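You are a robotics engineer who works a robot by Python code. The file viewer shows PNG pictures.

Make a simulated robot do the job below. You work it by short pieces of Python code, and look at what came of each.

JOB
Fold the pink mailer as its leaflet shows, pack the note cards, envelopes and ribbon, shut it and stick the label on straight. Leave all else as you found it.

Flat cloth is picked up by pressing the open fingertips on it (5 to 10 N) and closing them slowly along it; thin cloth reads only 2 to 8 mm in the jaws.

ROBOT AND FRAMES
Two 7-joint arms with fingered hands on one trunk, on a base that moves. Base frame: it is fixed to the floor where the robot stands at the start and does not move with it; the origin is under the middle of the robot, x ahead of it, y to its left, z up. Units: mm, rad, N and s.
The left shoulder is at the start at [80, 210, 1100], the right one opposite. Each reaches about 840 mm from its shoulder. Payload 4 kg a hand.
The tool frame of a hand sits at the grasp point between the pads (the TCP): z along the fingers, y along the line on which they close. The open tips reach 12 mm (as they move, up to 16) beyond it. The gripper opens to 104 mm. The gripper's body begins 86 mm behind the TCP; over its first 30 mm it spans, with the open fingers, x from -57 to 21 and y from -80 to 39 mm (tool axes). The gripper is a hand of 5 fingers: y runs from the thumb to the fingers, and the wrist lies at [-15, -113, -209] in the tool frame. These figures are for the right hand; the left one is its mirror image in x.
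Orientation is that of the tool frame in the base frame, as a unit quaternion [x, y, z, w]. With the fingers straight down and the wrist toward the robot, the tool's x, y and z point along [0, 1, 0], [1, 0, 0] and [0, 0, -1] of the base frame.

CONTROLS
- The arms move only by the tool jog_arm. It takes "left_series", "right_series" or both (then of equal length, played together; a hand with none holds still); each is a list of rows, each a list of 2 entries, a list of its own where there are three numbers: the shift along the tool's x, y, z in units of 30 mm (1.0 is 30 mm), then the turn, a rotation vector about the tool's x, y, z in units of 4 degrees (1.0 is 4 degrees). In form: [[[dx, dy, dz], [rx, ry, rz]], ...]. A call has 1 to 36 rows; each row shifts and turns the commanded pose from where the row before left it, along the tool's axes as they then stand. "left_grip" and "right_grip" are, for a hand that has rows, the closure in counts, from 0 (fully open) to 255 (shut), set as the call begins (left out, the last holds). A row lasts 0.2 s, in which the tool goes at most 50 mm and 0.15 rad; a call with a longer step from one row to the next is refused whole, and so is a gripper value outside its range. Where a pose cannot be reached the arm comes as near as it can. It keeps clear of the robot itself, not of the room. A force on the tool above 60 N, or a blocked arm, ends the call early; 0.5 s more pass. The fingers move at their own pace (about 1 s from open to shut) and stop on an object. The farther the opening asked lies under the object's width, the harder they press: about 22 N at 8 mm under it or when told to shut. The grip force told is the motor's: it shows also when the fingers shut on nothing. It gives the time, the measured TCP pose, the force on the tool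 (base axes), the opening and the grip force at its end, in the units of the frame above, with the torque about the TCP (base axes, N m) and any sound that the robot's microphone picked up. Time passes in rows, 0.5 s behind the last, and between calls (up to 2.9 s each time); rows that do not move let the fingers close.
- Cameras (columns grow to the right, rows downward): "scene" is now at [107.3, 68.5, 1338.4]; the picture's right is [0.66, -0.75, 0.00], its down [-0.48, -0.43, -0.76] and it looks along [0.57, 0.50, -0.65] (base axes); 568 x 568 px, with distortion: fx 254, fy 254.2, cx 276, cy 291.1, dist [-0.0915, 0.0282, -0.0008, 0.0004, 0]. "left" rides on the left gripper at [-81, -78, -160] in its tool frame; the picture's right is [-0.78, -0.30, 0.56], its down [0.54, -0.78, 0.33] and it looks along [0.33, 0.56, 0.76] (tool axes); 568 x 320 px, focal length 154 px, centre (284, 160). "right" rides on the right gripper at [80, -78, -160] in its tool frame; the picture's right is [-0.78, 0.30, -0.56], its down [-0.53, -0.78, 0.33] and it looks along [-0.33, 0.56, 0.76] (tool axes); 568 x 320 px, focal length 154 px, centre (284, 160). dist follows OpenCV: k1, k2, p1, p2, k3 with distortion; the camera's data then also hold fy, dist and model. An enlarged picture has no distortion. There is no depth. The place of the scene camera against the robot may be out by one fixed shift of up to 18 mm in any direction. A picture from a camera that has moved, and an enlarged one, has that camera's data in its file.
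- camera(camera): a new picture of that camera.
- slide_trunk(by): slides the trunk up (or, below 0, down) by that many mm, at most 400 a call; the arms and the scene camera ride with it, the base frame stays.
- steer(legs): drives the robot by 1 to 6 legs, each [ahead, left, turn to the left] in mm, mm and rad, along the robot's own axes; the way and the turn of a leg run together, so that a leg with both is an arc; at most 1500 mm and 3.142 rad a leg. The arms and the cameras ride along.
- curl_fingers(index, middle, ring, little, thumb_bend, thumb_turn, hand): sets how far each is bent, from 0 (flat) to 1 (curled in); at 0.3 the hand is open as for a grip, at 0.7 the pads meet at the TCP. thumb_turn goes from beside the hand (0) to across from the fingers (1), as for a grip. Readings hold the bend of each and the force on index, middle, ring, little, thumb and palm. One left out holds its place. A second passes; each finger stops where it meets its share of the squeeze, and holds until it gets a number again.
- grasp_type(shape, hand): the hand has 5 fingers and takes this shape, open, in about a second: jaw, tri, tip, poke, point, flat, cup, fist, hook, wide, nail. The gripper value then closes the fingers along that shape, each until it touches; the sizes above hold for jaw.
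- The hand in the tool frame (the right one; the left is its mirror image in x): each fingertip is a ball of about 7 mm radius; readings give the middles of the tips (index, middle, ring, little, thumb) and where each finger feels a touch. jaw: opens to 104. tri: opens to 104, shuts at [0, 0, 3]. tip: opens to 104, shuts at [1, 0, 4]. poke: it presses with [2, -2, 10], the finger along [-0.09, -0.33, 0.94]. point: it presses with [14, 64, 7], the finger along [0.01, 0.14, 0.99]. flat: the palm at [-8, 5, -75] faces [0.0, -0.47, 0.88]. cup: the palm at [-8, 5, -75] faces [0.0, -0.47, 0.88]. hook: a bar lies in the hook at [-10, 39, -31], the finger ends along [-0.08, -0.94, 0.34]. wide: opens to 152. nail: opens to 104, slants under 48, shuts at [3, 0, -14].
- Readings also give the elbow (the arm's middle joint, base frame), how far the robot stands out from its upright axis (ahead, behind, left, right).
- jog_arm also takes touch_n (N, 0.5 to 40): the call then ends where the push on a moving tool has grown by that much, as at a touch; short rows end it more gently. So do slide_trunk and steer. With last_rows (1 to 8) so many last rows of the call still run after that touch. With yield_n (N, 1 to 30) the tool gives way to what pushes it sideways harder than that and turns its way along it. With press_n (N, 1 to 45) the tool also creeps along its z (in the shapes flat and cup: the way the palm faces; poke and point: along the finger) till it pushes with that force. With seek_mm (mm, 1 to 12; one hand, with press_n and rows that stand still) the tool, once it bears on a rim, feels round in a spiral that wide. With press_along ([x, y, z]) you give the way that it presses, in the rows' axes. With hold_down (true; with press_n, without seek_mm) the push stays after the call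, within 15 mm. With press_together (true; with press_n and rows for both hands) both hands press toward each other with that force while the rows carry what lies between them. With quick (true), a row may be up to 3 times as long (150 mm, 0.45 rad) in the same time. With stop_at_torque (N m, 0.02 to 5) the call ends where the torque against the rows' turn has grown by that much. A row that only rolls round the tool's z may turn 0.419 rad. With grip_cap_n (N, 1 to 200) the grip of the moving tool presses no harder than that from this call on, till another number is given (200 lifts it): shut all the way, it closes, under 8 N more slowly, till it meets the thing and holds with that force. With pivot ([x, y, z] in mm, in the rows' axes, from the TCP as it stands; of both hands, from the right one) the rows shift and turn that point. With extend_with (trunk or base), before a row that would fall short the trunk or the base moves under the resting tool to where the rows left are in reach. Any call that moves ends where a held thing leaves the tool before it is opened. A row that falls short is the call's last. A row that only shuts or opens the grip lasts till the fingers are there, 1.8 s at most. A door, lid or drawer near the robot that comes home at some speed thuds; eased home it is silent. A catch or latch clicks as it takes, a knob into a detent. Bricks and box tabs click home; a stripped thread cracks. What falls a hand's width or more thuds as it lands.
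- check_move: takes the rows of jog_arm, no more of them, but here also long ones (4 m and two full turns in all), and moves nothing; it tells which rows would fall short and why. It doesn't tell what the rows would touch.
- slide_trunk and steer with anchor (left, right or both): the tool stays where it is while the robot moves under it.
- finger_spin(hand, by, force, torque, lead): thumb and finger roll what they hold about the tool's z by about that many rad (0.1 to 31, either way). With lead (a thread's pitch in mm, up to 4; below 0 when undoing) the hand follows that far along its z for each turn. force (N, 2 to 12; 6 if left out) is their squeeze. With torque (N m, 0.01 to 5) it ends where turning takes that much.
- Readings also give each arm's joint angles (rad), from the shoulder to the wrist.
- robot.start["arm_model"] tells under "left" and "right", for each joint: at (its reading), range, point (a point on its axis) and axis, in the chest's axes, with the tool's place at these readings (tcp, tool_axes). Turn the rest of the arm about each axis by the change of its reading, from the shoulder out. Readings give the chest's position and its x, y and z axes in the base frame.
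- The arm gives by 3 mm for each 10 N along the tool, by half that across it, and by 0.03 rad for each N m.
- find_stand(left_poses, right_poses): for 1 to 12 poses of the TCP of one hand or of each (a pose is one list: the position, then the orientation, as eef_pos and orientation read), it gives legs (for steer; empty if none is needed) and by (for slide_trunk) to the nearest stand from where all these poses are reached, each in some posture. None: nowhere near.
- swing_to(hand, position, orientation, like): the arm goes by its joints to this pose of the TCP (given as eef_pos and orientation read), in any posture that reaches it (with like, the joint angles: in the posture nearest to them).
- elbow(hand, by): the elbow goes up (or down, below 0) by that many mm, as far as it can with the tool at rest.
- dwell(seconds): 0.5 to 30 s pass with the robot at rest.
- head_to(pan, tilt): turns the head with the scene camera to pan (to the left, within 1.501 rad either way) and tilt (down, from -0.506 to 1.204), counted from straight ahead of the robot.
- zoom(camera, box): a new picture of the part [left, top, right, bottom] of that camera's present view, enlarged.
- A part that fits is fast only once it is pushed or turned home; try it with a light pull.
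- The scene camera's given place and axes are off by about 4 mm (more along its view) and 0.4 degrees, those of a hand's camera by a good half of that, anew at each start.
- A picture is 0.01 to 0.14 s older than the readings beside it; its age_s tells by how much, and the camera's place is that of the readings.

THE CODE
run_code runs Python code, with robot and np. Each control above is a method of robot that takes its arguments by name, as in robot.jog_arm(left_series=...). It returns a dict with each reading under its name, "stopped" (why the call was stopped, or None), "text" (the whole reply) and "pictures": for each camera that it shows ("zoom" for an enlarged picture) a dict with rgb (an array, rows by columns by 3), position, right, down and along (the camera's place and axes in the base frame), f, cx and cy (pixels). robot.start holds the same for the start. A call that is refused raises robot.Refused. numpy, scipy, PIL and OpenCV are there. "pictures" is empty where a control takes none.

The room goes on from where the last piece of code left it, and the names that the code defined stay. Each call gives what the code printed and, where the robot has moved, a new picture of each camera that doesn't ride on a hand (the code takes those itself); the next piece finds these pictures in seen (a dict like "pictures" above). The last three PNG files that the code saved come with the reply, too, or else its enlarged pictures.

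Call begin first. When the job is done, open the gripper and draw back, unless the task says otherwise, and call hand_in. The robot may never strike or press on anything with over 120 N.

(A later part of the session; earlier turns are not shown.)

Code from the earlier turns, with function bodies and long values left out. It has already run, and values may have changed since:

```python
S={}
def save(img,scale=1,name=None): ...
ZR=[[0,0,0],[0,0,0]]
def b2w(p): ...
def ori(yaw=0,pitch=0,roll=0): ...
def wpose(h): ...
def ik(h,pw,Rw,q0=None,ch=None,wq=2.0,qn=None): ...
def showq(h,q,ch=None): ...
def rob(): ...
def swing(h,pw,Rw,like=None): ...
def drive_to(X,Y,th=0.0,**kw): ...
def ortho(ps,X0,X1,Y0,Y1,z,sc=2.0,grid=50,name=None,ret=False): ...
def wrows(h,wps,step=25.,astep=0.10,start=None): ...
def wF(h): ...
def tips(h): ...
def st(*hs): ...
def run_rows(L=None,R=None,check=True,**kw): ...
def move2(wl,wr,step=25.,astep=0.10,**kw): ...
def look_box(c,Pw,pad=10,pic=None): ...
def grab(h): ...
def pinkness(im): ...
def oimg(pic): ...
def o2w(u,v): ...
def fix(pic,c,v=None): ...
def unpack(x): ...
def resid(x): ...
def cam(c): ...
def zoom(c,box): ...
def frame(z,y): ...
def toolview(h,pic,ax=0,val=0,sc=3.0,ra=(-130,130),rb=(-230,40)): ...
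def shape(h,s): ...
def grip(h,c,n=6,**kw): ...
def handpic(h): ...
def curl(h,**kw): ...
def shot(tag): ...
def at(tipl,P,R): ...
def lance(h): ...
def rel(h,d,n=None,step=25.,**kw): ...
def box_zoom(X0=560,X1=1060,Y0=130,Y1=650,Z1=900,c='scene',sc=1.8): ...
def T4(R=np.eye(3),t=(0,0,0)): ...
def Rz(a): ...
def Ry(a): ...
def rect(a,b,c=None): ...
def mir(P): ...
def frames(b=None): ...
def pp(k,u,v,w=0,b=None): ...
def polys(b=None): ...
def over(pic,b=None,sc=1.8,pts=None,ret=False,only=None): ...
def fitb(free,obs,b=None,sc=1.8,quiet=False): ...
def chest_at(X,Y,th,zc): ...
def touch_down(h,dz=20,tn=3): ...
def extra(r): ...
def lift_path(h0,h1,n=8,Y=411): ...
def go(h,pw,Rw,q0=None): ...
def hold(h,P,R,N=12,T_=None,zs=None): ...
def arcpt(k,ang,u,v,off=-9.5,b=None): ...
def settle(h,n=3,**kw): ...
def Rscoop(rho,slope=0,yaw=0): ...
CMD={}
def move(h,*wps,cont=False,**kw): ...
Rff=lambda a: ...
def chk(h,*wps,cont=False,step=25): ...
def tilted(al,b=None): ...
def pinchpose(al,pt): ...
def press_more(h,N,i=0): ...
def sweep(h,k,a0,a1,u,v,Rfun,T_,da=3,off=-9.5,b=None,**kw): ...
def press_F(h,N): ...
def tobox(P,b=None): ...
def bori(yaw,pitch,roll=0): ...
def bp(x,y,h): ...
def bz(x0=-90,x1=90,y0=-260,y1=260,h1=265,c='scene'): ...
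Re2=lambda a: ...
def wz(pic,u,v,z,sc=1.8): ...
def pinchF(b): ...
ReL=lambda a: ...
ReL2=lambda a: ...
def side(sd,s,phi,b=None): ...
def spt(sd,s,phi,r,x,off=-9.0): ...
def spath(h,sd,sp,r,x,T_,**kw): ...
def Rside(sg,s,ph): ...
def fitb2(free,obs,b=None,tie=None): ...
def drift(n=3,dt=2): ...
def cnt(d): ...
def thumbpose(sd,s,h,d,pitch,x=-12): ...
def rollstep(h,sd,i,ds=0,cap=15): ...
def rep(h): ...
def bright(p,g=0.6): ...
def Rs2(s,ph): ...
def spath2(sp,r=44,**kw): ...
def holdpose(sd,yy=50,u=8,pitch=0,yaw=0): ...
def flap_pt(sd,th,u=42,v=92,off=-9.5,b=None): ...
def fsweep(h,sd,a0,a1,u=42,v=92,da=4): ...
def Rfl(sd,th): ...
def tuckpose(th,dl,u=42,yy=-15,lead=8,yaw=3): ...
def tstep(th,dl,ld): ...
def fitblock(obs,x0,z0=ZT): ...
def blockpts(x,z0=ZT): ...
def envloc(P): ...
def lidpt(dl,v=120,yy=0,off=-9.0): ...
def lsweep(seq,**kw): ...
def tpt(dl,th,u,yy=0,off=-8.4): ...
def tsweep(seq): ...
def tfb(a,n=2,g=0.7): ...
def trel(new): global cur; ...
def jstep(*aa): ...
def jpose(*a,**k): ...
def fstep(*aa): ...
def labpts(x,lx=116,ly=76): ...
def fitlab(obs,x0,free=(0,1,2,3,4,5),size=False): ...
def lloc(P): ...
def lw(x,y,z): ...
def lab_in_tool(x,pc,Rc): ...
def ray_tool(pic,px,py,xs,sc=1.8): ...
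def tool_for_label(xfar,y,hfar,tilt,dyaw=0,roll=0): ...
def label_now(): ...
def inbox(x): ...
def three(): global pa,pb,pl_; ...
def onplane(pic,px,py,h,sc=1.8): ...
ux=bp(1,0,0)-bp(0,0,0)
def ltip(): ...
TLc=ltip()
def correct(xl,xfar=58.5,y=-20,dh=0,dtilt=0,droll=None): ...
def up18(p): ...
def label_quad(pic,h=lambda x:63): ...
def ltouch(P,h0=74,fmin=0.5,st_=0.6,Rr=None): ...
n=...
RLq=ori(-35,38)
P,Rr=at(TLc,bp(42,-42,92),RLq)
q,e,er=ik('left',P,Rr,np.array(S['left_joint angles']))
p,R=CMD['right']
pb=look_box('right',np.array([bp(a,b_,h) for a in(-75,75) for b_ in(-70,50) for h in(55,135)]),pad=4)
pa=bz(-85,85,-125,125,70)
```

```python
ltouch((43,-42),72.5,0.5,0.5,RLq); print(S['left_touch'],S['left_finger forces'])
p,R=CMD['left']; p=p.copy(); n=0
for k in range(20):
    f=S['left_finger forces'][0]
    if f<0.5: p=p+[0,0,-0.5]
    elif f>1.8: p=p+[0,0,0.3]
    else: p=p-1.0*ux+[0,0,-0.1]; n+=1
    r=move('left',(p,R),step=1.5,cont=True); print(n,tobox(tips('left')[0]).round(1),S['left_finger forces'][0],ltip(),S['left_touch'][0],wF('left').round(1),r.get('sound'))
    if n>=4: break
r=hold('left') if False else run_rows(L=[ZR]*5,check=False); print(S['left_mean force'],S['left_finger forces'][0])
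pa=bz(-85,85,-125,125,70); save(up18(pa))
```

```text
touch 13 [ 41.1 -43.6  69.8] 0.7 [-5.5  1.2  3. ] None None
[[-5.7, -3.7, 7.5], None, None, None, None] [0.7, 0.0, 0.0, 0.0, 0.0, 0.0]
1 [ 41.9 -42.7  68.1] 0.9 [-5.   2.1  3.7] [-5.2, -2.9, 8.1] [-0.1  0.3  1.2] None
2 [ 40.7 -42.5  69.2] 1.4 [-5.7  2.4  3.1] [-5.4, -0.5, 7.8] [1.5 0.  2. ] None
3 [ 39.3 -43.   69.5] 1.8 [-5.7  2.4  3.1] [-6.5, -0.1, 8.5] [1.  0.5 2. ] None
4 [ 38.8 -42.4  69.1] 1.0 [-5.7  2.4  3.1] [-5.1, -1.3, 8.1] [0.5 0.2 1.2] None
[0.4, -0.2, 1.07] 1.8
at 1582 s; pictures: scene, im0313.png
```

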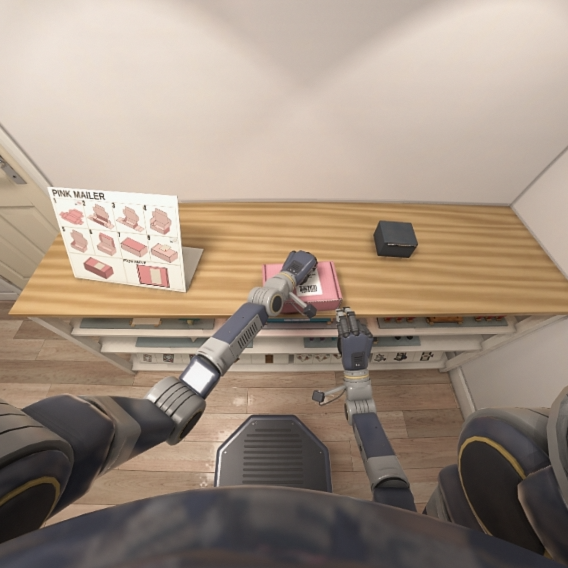

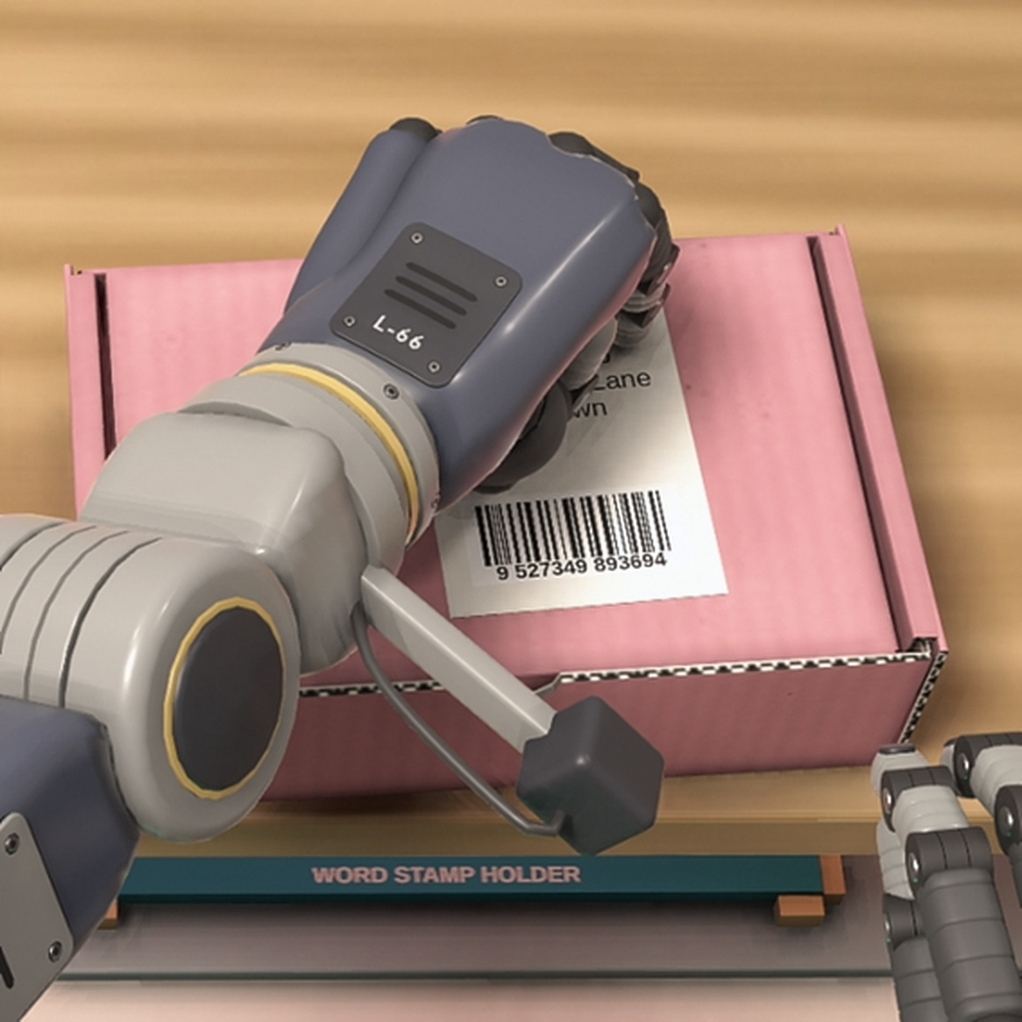

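```python
p,R=CMD['left']; p=p.copy(); n=0
for k in range(20):
    f=S['left_finger forces'][0]
    if f<0.9: p=p+[0,0,-0.5]
    elif f>2.5: p=p+[0,0,0.3]
    else: p=p-1.0*ux+[0,0,-0.1]; n+=1
    r=move('left',(p,R),step=1.5,cont=True); print(n,tobox(tips('left')[0]).round(1),S['left_finger forces'][0],ltip(),S['left_touch'][0],wF('left').round(1),r.get('sound'))
    if n>=4: break
r=run_rows(L=[ZR]*5,check=False); print(S['left_mean force'],S['left_finger forces'][0])
pa=bz(-85,85,-125,125,70); save(up18(pa))
```

```text
1 [ 37.9 -43.8  68.2] 1.6 [-5.7  2.4  3.1] [-6.6, 0.0, 8.8] [0.5 0.1 2.1] None
2 [ 36.1 -44.   68. ] 1.0 [-5.7  2.4  3.1] [-4.8, -1.7, 8.2] [0.9 0.1 1. ] None
3 [ 36.2 -44.3  67.9] 1.6 [-5.7  2.4  3.1] [-6.8, -0.2, 8.8] [0.3 0.4 2.1] None
4 [ 34.3 -42.7  68.3] 1.8 [-5.7  2.4  3.1] [-7.3, -0.7, 8.5] [-0.1  0.1  1.6] None
[0.49, 0.35, 2.05] 2.1
at 1585 s; pictures: scene, im0314.png
```

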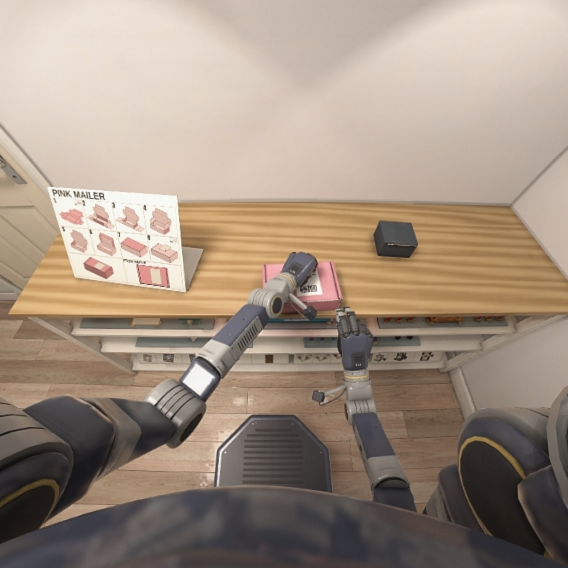

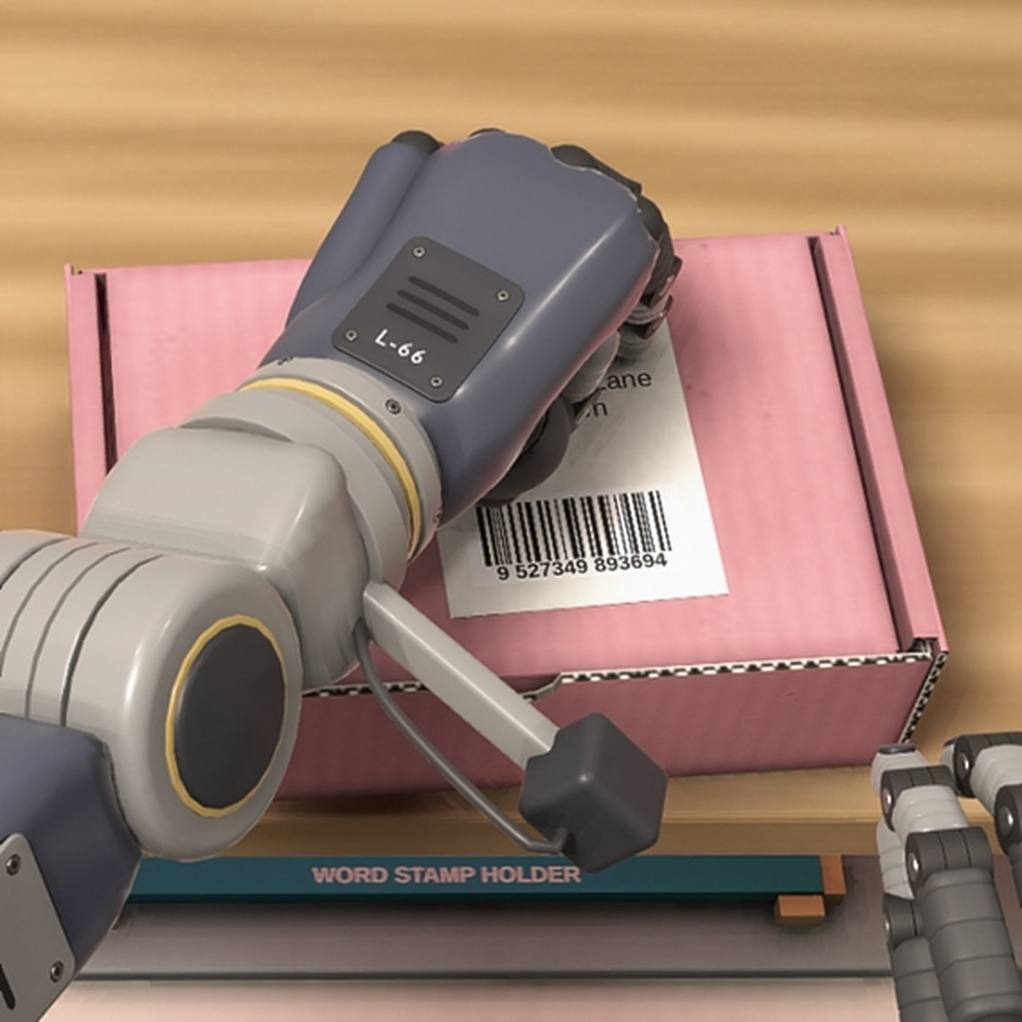

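```python
p,R=CMD['left']; move('left',(p+[0,0,30],R),step=5,cont=True)
move('left',(bp(-40,10,190),ori(-20,15)),step=12,cont=True)
r=shape('left','flat'); print(S['left_shape'],S['left_bend'],S['left_fingertips']); st('left'); CMD['left']=wpose('left')
print([tobox(t).round(1) for t in tips('left')])
ps=cam('scene'); save(up18(ps))
pb=cam('right'); save(up18(pb))
```

```text
flat [0.04, 0.01, 0.07, 0.14, 0.33, 0.11] [[-11.4, 91.1, -20.6], [9.9, 103.6, -17.2], [32.8, 90.4, -15.2], [57.1, 66.9, -27.8], [-43.1, 55.1, -46.5]]
 left: p=[ 638.7  368.3 1013.1] z=[ 0.24 -0.09 -0.97] y=[ 0.91 -0.33  0.26] F=[-0.3 -0.1  0.1] w=96.0 q=[-0.92  0.43  0.33  1.65 -0.33 -1.16  0.2 ] ff=[0.1, 0.0, 0.0, 0.0, 0.0, 0.1]
[array([ 32.9, -33.2, 233.9]), array([ 53.2, -18.7, 233.8]), array([ 50.9,   7.2, 228.5]), array([ 36.6,  39.7, 234.7]), array([-17.6, -46.1, 249.7])]
at 1590 s; pictures: scene, im0315.png, im0316.png
```

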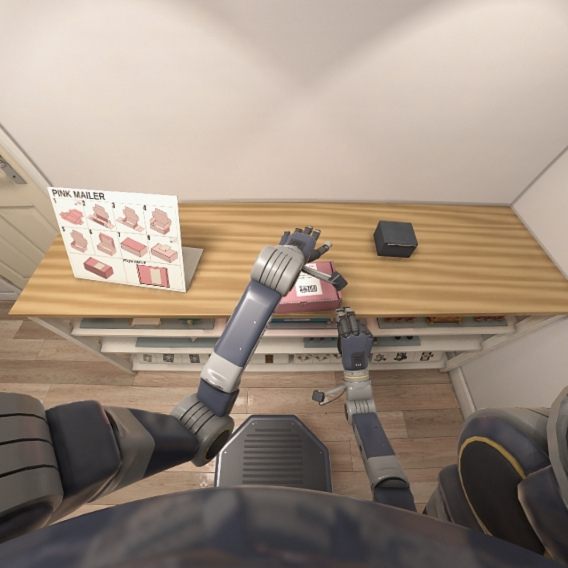

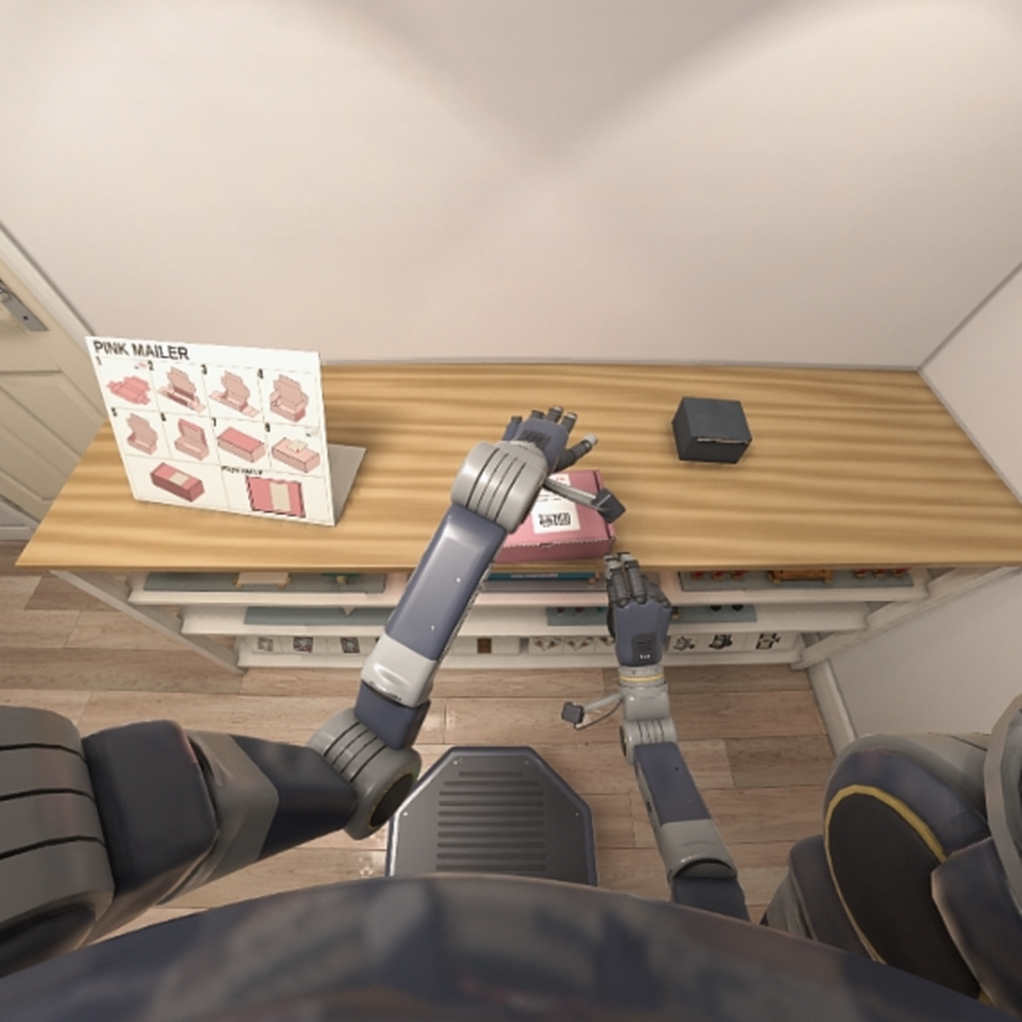

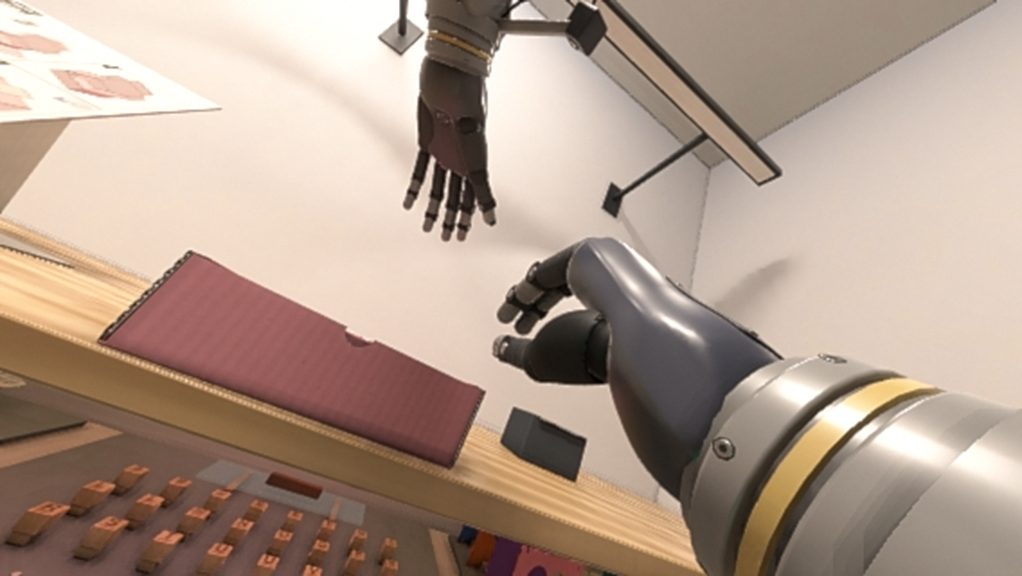

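```python
TLr=np.array(S['left_fingertips'][2]); RLf=ori(-30,15)
move('left',at(TLr,bp(43,-42,100),RLf),at(TLr,bp(43,-42,74),RLf),step=10,cont=True); print([tobox(t).round(1) for t in tips('left')])
p,R=CMD['left']; p=p.copy()
for k in range(20):
    p=p+[0,0,-0.6]; r=move('left',(p,R),step=1.5,cont=True)
    if max(S['left_finger forces'])>0.6: break
print(k,tobox(tips('left')[2]).round(1),S['left_finger forces'],S['left_touch'],S['left_fingertips'][2])
pa0=bz(-85,85,-125,125,70); n=0
for k in range(20):
    f=max(S['left_finger forces'])
    if f<0.6: p=p+[0,0,-0.5]
    elif f>1.8: p=p+[0,0,0.3]
    else: p=p-1.0*ux+[0,0,-0.05]; n+=1
    r=move('left',(p,R),step=1.5,cont=True); print(n,tobox(tips('left')[2]).round(1),S['left_finger forces'],wF('left').round(1),r.get('sound'))
    if n>=4: break
r=run_rows(L=[ZR]*5,check=False); print(S['left_mean force'],S['left_finger forces'])
pa=bz(-85,85,-125,125,70); save(up18(pa0)); save(up18(pa))
```

```text
[array([ 17.5, -81.5,  86.1]), array([ 39.6, -68.4,  84.2]), array([ 43.7, -45.1,  84.6]), array([ 35.3, -13.3,  91. ]), array([-34. , -81.8,  98.2])]
19 [ 44.5 -44.9  71.1] [0.1, 0.0, 0.1, 0.1, 0.0, 0.0] [[-7.0, 0.7, 9.4], None, None, None, None] [33.0, 97.0, -23.0]
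0 [ 44.6 -44.8  71. ] [0.0, 0.0, 0.0, 0.0, 0.0, 0.0] [ 0.3 -0.5 -0.2] None
0 [ 45.1 -44.7  71.2] [0.0, 0.1, 0.1, 0.0, 0.0, 0.0] [-0.5  0.4 -0.7] None
0 [ 45.1 -44.7  71.4] [0.0, 0.0, 0.0, 0.0, 0.0, 0.0] [0.5 0.7 0.4] None
0 [ 44.7 -45.1  70.2] [0.0, 0.0, 0.0, 0.1, 0.0, 0.1] [ 0.2  0.3 -0.3] None
0 [ 45.7 -45.   70.6] [0.0, 0.1, 0.0, 0.0, 0.0, 0.0] [-0.7  0.2 -0.5] None
0 [ 45.7 -44.9  70.5] [0.1, 0.3, 0.1, 0.1, 0.0, 0.0] [-0.7 -0.   1. ] None
0 [ 45.9 -44.8  70.6] [0.1, 0.8, 0.1, 0.0, 0.0, 0.0] [-0.1 -0.3  1.2] None
1 [ 44.1 -44.4  70.1] [0.0, 0.6, 0.4, 0.2, 0.0, 0.0] [ 0.5 -0.4  1.1] None
2 [ 43.6 -44.3  70. ] [0.0, 1.4, 0.1, 0.1, 0.1, 0.0] [0.5 0.3 1.4] None
3 [ 43.5 -44.7  71.1] [0.0, 1.5, 0.1, 0.1, 0.0, 0.0] [ 1.5 -0.1  1.2] None
4 [ 40.7 -43.7  70.1] [0.0, 1.6, 0.2, 0.0, 0.1, 0.0] [1.2 0.5 2.4] None
[0.71, 0.66, 1.64] [0.0, 2.2, 0.0, 0.0, 0.0, 0.1]
at 1611 s; pictures: scene, im0317.png, im0318.png
```

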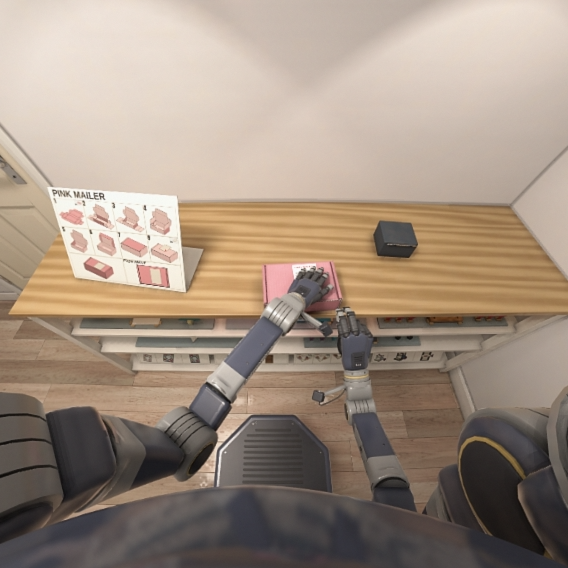

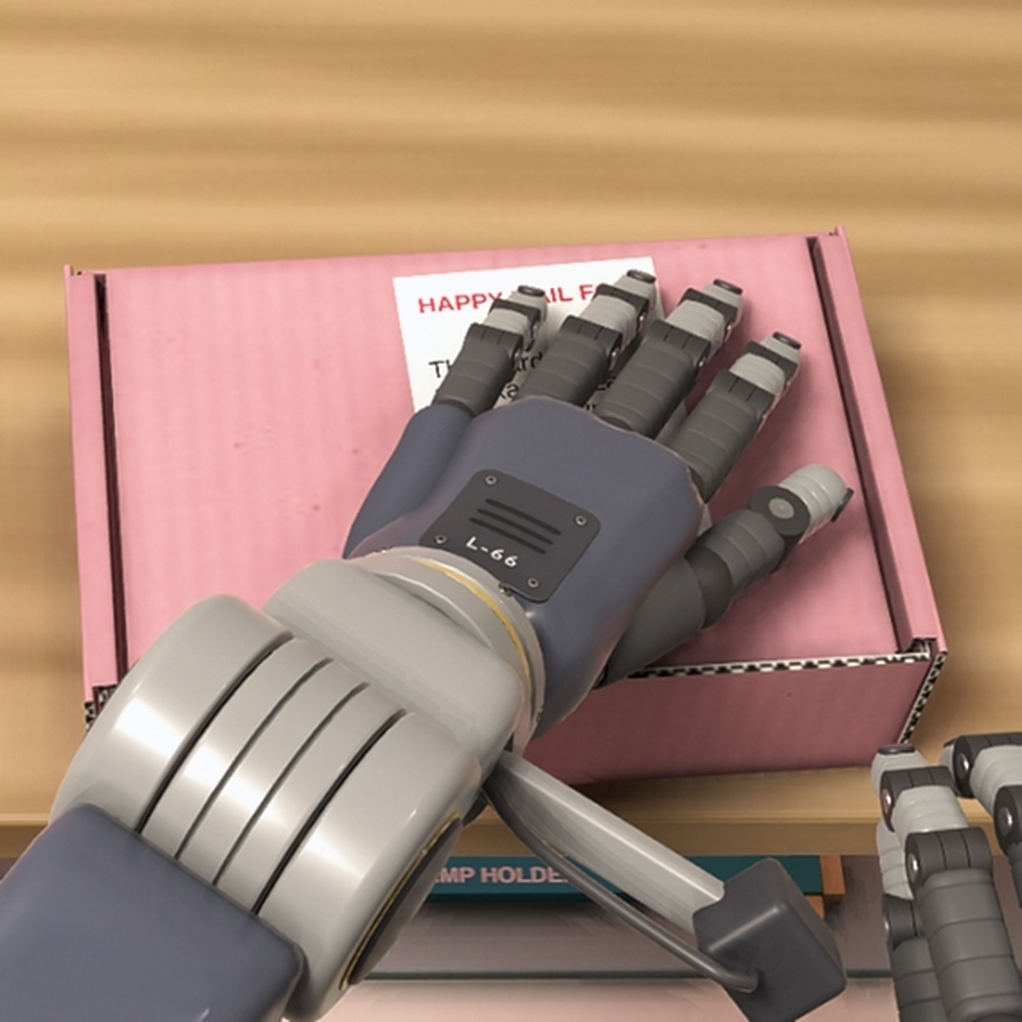

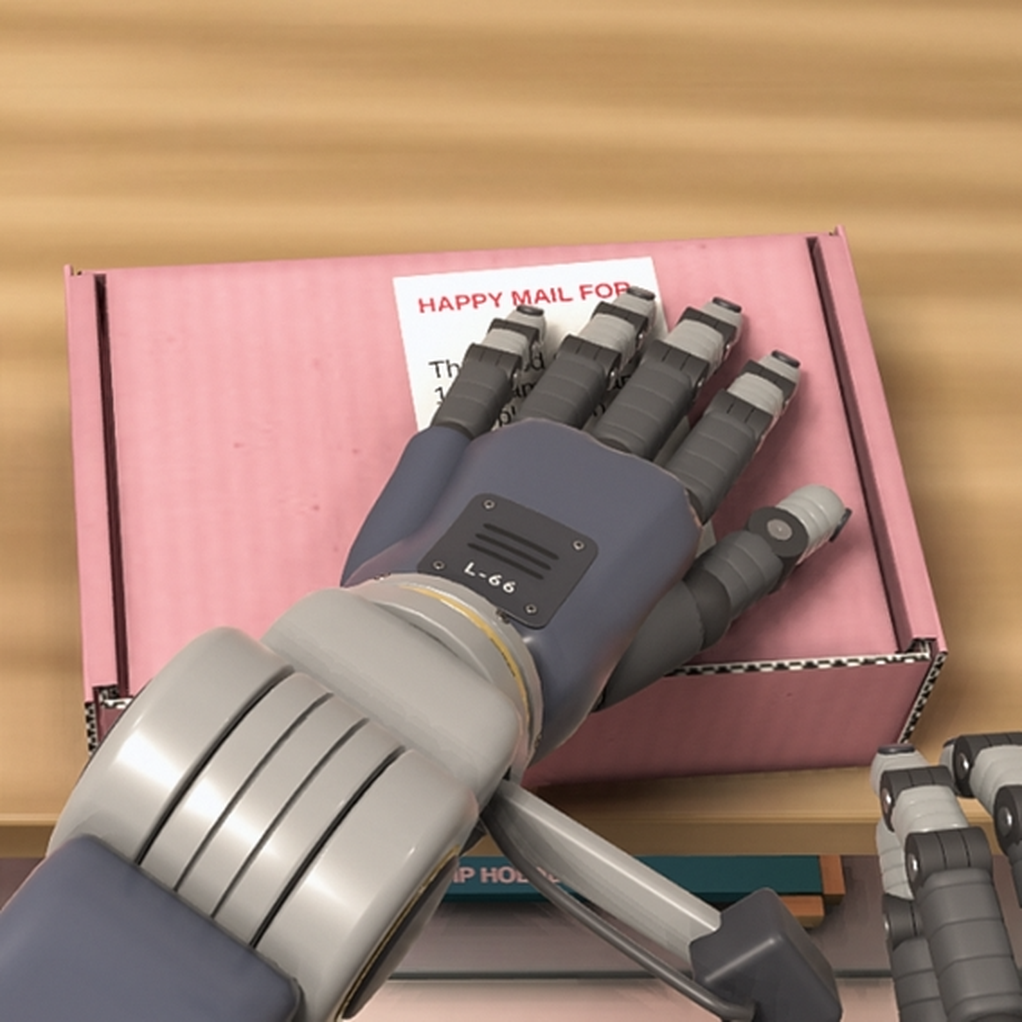

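```python
p,R=CMD['left']; TLm=np.array(S['left_fingertips'][1]); print(S['left_fingertips'])
move('left',(p+[0,0,12],R),step=4,cont=True)
RLf=ori(-30,12)
move('left',at(TLm,bp(45,-42,84),RLf),at(TLm,bp(45,-42,73),RLf),step=6,cont=True); print([tobox(t).round(1) for t in tips('left')])
p,R=CMD['left']; p=p.copy()
for k in range(25):
    p=p+[0,0,-0.6]; r=move('left',(p,R),step=1.5,cont=True)
    if max(S['left_finger forces'])>0.6: break
print(k,tobox(tips('left')[1]).round(1),S['left_finger forces'],S['left_touch'],S['left_fingertips'][1])
pa0=bz(-85,85,-125,125,70); n=0
for k in range(20):
    f=max(S['left_finger forces'])
    if f<0.6: p=p+[0,0,-0.5]
    elif f>2.2: p=p+[0,0,0.3]
    else: p=p-1.0*ux+[0,0,-0.05]; n+=1
    r=move('left',(p,R),step=1.5,cont=True); print(n,tobox(tips('left')[1]).round(1),S['left_finger forces'],wF('left').round(1),r.get('sound'))
    if n>=5: break
r=run_rows(L=[ZR]*5,check=False); print(S['left_mean force'],S['left_finger forces'])
pa=bz(-85,85,-125,125,70); save(up18(pa0)); save(up18(pa))
```

```text
[[-11.8, 95.5, -24.8], [9.6, 105.9, -20.0], [33.3, 97.9, -24.3], [54.9, 75.0, -35.5], [-40.4, 57.2, -47.4]]
[array([ 21.3, -53.5,  75.9]), array([ 43.3, -40.8,  72.1]), array([ 48.1, -17.1,  75.9]), array([39.3, 14.5, 81.9]), array([-29.7, -54.1,  89.8])]
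9 [ 43.9 -41.3  69.1] [0.0, 1.4, 0.1, 0.0, 0.0, 0.0] [None, [11.0, 104.6, -15.0], None, None, None] [10.9, 106.4, -20.3]
1 [ 43.2 -40.1  67.9] [0.0, 1.7, 0.0, 0.0, 0.0, 0.0] [-0.7 -0.1  1.1] None
2 [ 42.2 -40.8  67.7] [0.0, 1.8, 0.1, 0.0, 0.1, 0.0] [ 0.4 -0.3  1.7] None
3 [ 42.  -40.9  67.7] [0.1, 1.8, 0.0, 0.0, 0.1, 0.0] [0.7 0.2 2. ] None
4 [ 39.  -40.6  68.8] [0.0, 1.9, 0.0, 0.0, 0.0, 0.1] [ 0.6 -0.5  1.7] None
5 [ 39.7 -40.6  68. ] [0.0, 2.6, 0.0, 0.0, 0.0, 0.0] [-0.5 -0.2  2.5] None
[0.33, 0.48, 2.32] [0.0, 2.1, 0.1, 0.0, 0.0, 0.0]
at 1624 s; pictures: scene, im0319.png, im0320.png
```

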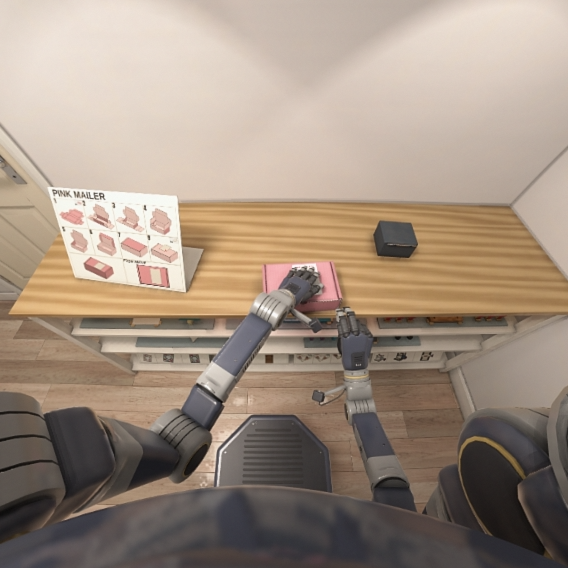

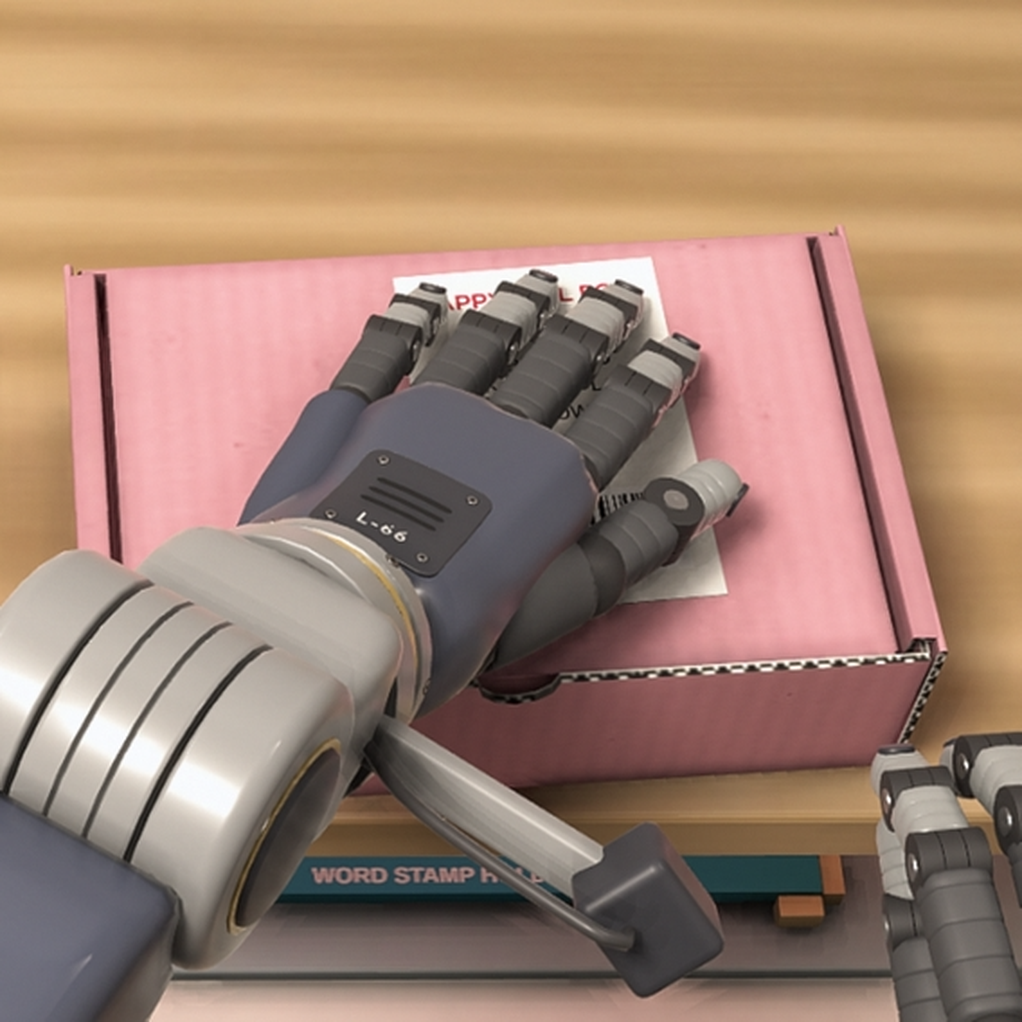

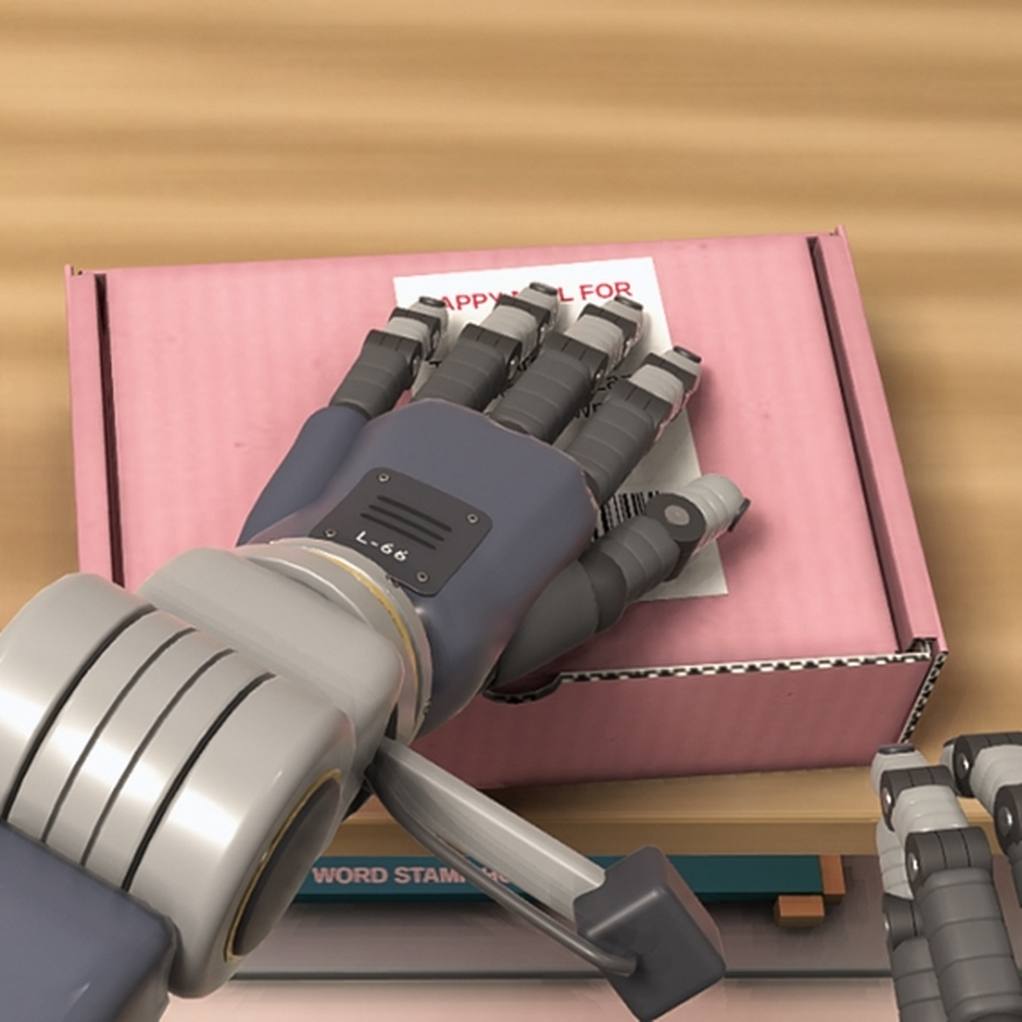

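```python
p,R=CMD['left']; move('left',(p+[0,0,15],R),step=4,cont=True)
for k,v in polys(None).items():
    if k in('tuck','dL','dR','lid','back','sL','tL','iL'): print(k,[tobox(q).round(0).tolist() for q in v])
```

```text
back [[72.0, -110.0, 0.0], [74.0, -110.0, 63.0], [74.0, 111.0, 63.0], [72.0, 110.0, 0.0]]
lid [[74.0, -103.0, 63.0], [-66.0, -103.0, 64.0], [-66.0, 103.0, 64.0], [74.0, 103.0, 63.0]]
tuck [[-66.0, -98.0, 64.0], [-67.0, -98.0, 26.0], [-67.0, -92.0, 13.0], [-67.0, -78.0, 7.0], [-67.0, 78.0, 7.0], [-67.0, 92.0, 13.0], [-67.0, 98.0, 26.0], [-66.0, 98.0, 64.0]]
dL [[72.0, 103.0, 63.0], [69.0, 103.0, 53.0], [62.0, 103.0, 44.0], [38.0, 103.0, 26.0], [11.0, 103.0, 11.0], [-41.0, 103.0, 11.0], [-59.0, 103.0, 64.0]]
dR [[72.0, -103.0, 63.0], [69.0, -102.0, 54.0], [62.0, -102.0, 44.0], [38.0, -100.0, 26.0], [11.0, -99.0, 11.0], [-41.0, -99.0, 11.0], [-59.0, -103.0, 64.0]]
sL [[74.0, 113.0, 0.0], [74.0, 113.0, 64.0], [-74.0, 114.0, 64.0], [-74.0, 114.0, 0.0]]
tL [[70.0, 114.0, 64.0], [70.0, 107.0, 64.0], [-70.0, 107.0, 64.0], [-70.0, 114.0, 64.0]]
iL [[70.0, 107.0, 64.0], [66.0, 107.0, 3.0], [-67.0, 107.0, 3.0], [-70.0, 107.0, 64.0]]
at 1625 s; pictures: scene
```

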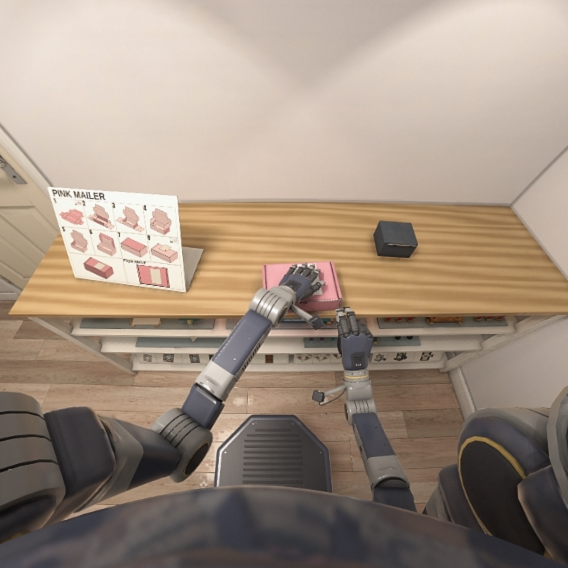

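```python
RLf=ori(-30,8)
def lpress(x,y,F=6,verbose=False):
    move('left',at(TLm,bp(x,y,82),RLf),at(TLm,bp(x,y,70),RLf),step=10,cont=True)
    p,R=CMD['left']; p=p.copy(); snd=[]
    for k in range(14):
        p=p+[0,0,-1.2]; r=move('left',(p,R),step=1.5,cont=True); f=sum(S['left_finger forces'])
        if r.get('sound'): snd.append(r['sound'])
        if verbose: print('  ',k,tobox(tips('left')[1]).round(1),S['left_finger forces'],wF('left').round(1))
        if f>F or r['stopped']: break
    r=run_rows(L=[ZR]*5,check=False)
    print((x,y),k,tobox(tips('left')[1]).round(1),S['left_finger forces'],S['left_mean force'],snd,r.get('sound'))
    pic=bz(-85,85,-125,125,70)
    move('left',at(TLm,bp(x,y,82),RLf),step=5,cont=True); return pic
pic=lpress(6,-19,6,True); save(up18(pic))
pa=bz(-85,85,-125,125,70); save(up18(pa))
```

```text
0 [  5.1 -17.1  69.9] [0.0, 0.0, 0.0, 0.1, 0.1, 0.0] [0.1 0.3 0. ]
   1 [  4.6 -20.   68.3] [0.0, 0.0, 0.0, 0.1, 0.1, 0.0] [ 0.4 -0.   0.8]
   2 [  3.8 -17.5  67. ] [0.0, 0.5, 0.1, 0.1, 0.0, 0.1] [-0.7 -0.4  0.7]
   3 [  3.7 -17.5  66.9] [0.1, 0.6, 0.0, 0.0, 0.0, 0.0] [-0.3  0.4  1.6]
   4 [  4.9 -19.1  67.9] [0.1, 1.5, 0.0, 0.0, 0.1, 0.0] [ 0.1 -0.   1.4]
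   5 [  5.9 -18.5  66.5] [0.0, 2.4, 0.1, 0.1, 0.0, 0.2] [ 0.5 -0.4  1.8]
   6 [  4.1 -17.6  66.9] [0.0, 3.5, 0.2, 0.0, 0.0, 0.0] [-0.4  0.3  3.5]
   7 [  5.3 -18.8  66.4] [0.1, 5.1, 0.0, 0.1, 0.0, 0.0] [-0.9 -0.2  4.8]
   8 [  6.1 -19.3  66.2] [0.0, 4.4, 0.6, 0.1, 0.1, 0.0] [0.2 0.  4.5]
   9 [  6.5 -18.7  66.3] [0.0, 5.1, 0.7, 0.1, 0.0, 0.1] [-0.1 -1.6  4.9]
   10 [  5.1 -19.4  66.8] [0.1, 6.4, 0.2, 0.1, 0.0, 0.0] [-1.3  0.7  6.7]
(6, -19) 10 [  5.5 -18.3  66.5] [0.0, 5.9, 2.2, 0.1, 0.0, 0.0] [-1.28, 0.2, 6.91] [] None
at 1637 s; pictures: scene, im0321.png, im0322.png
```

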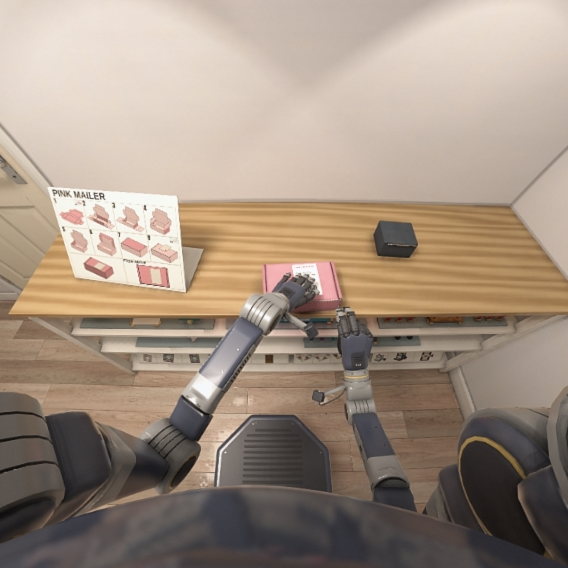

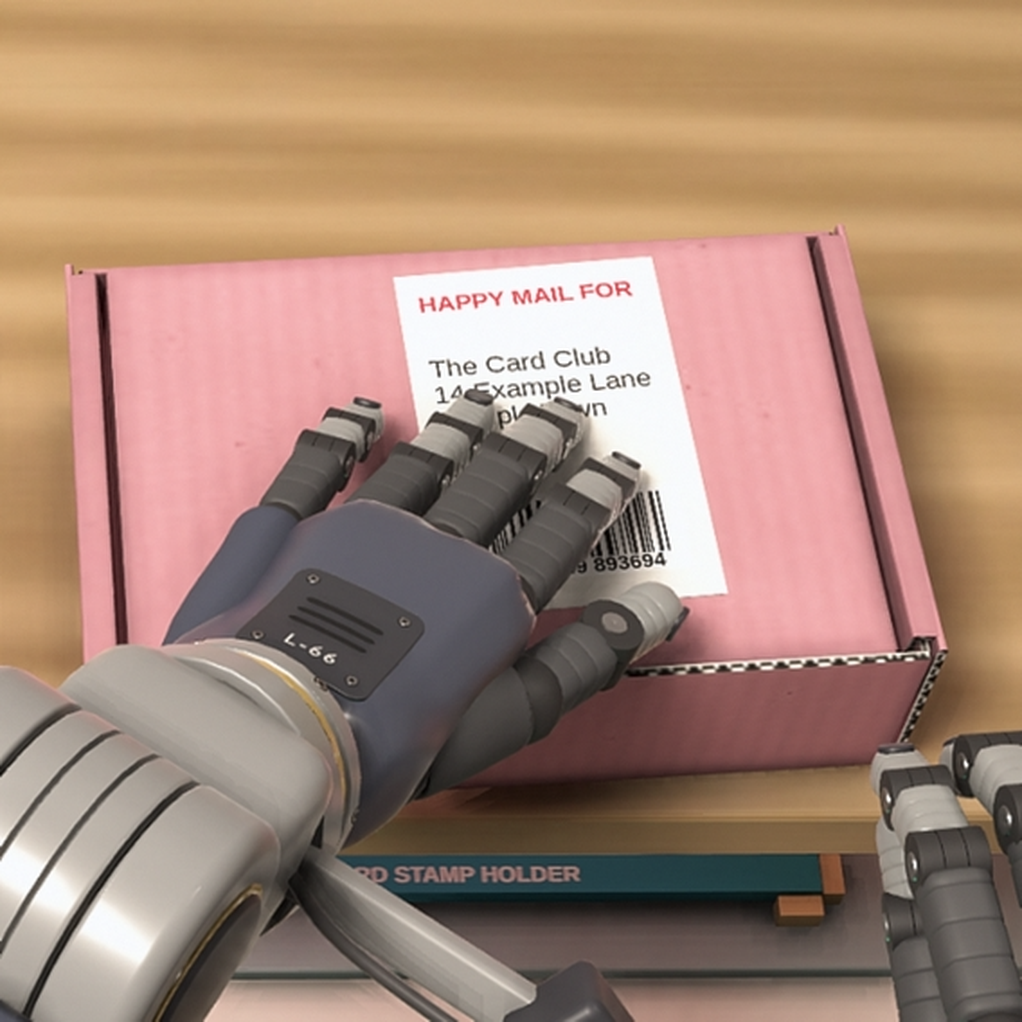

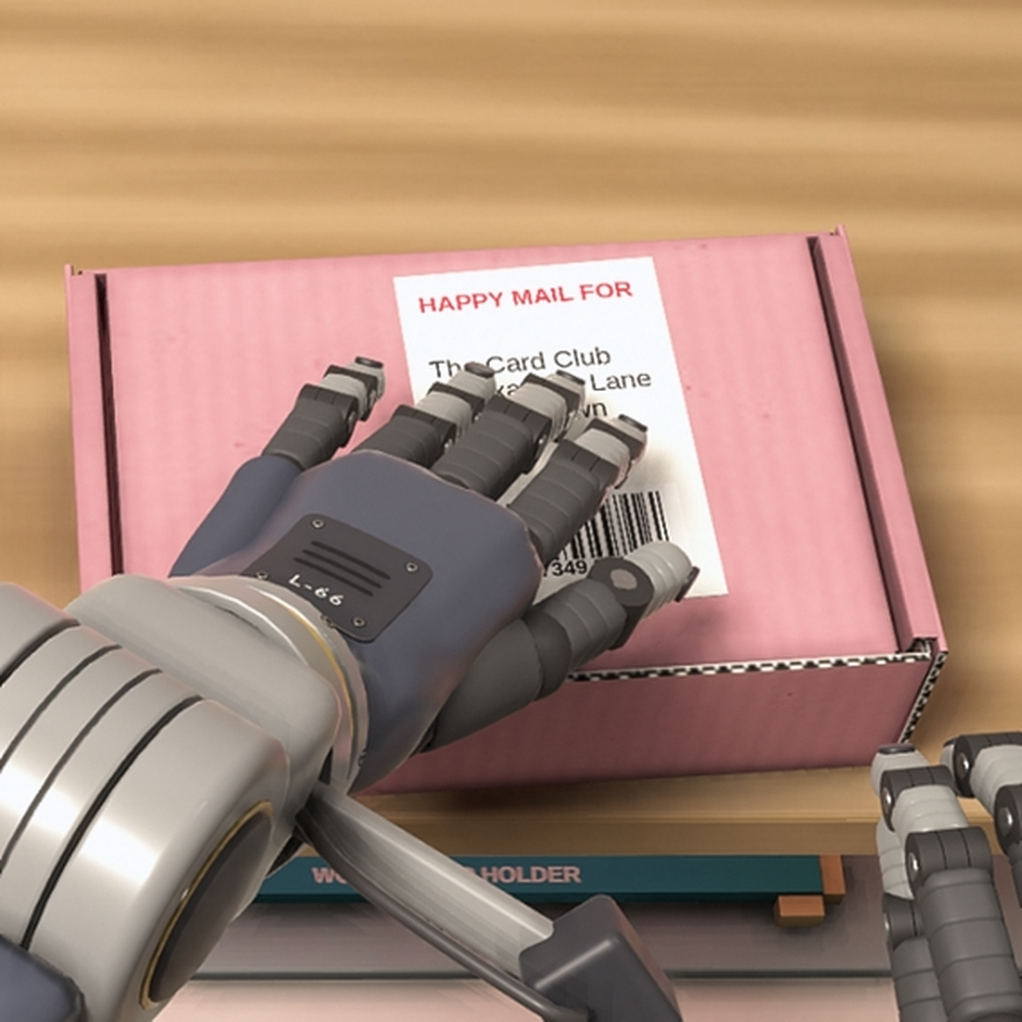

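```python
p,R=CMD['right']; r=move('right',(np.array([520,130,930.]),ori(0,70)),step=15,cont=True); print(r['stopped']); st('right')
RLf=ori(-25,4)
for x,y in[(6,8),(52,10),(53,-17),(54,-44),(8,-46)]:
    pic=lpress(x,y,6.5)
save(up18(pic))
RLf=ori(-12,0)
P,Rr=at(TLm,bp(-40,-47,70),RLf); print(ik('left',P,Rr,np.array(S['left_joint angles'])))
```

```text
None
 right: p=[522.9 129.2 931.1] z=[ 0.94  0.01 -0.34] y=[ 0.34 -0.    0.94] F=[-0.1  0.3  0.1] w=8.8 q=[-0.1  -0.45  0.52  1.35 -0.34  1.03  0.52] ff=[0.1, 0.1, 0.1, 0.0, 0.1, 0.0]
(6, 8) 10 [ 5.3  8.  64.3] [0.0, 7.6, 0.0, 0.0, 0.0, 0.0] [-0.3, 0.11, 7.45] [] None
(52, 10) 9 [50.9 10.7 67.9] [0.0, 7.6, 0.1, 0.0, 0.1, 0.0] [-0.18, 0.18, 7.17] [] None
(53, -17) 9 [ 52.9 -16.4  66.6] [0.1, 7.6, 0.0, 0.0, 0.0, 0.1] [-0.66, 0.9, 7.61] [] None
(54, -44) 10 [ 54.5 -43.3  67. ] [0.1, 8.1, 0.1, 0.0, 0.1, 0.1] [-0.25, 0.93, 7.81] [] None
(8, -46) 11 [  5.9 -46.2  66.4] [0.0, 7.5, 0.0, 0.0, 0.0, 0.1] [0.4, -0.07, 7.24] [] None
(array([-1.14,  0.33,  0.27,  1.39, -0.49, -1.2 ,  0.71]), np.float64(0.008594464817923399), np.float64(4.590654784296958e-05))
at 1694 s; pictures: scene, im0323.png
```

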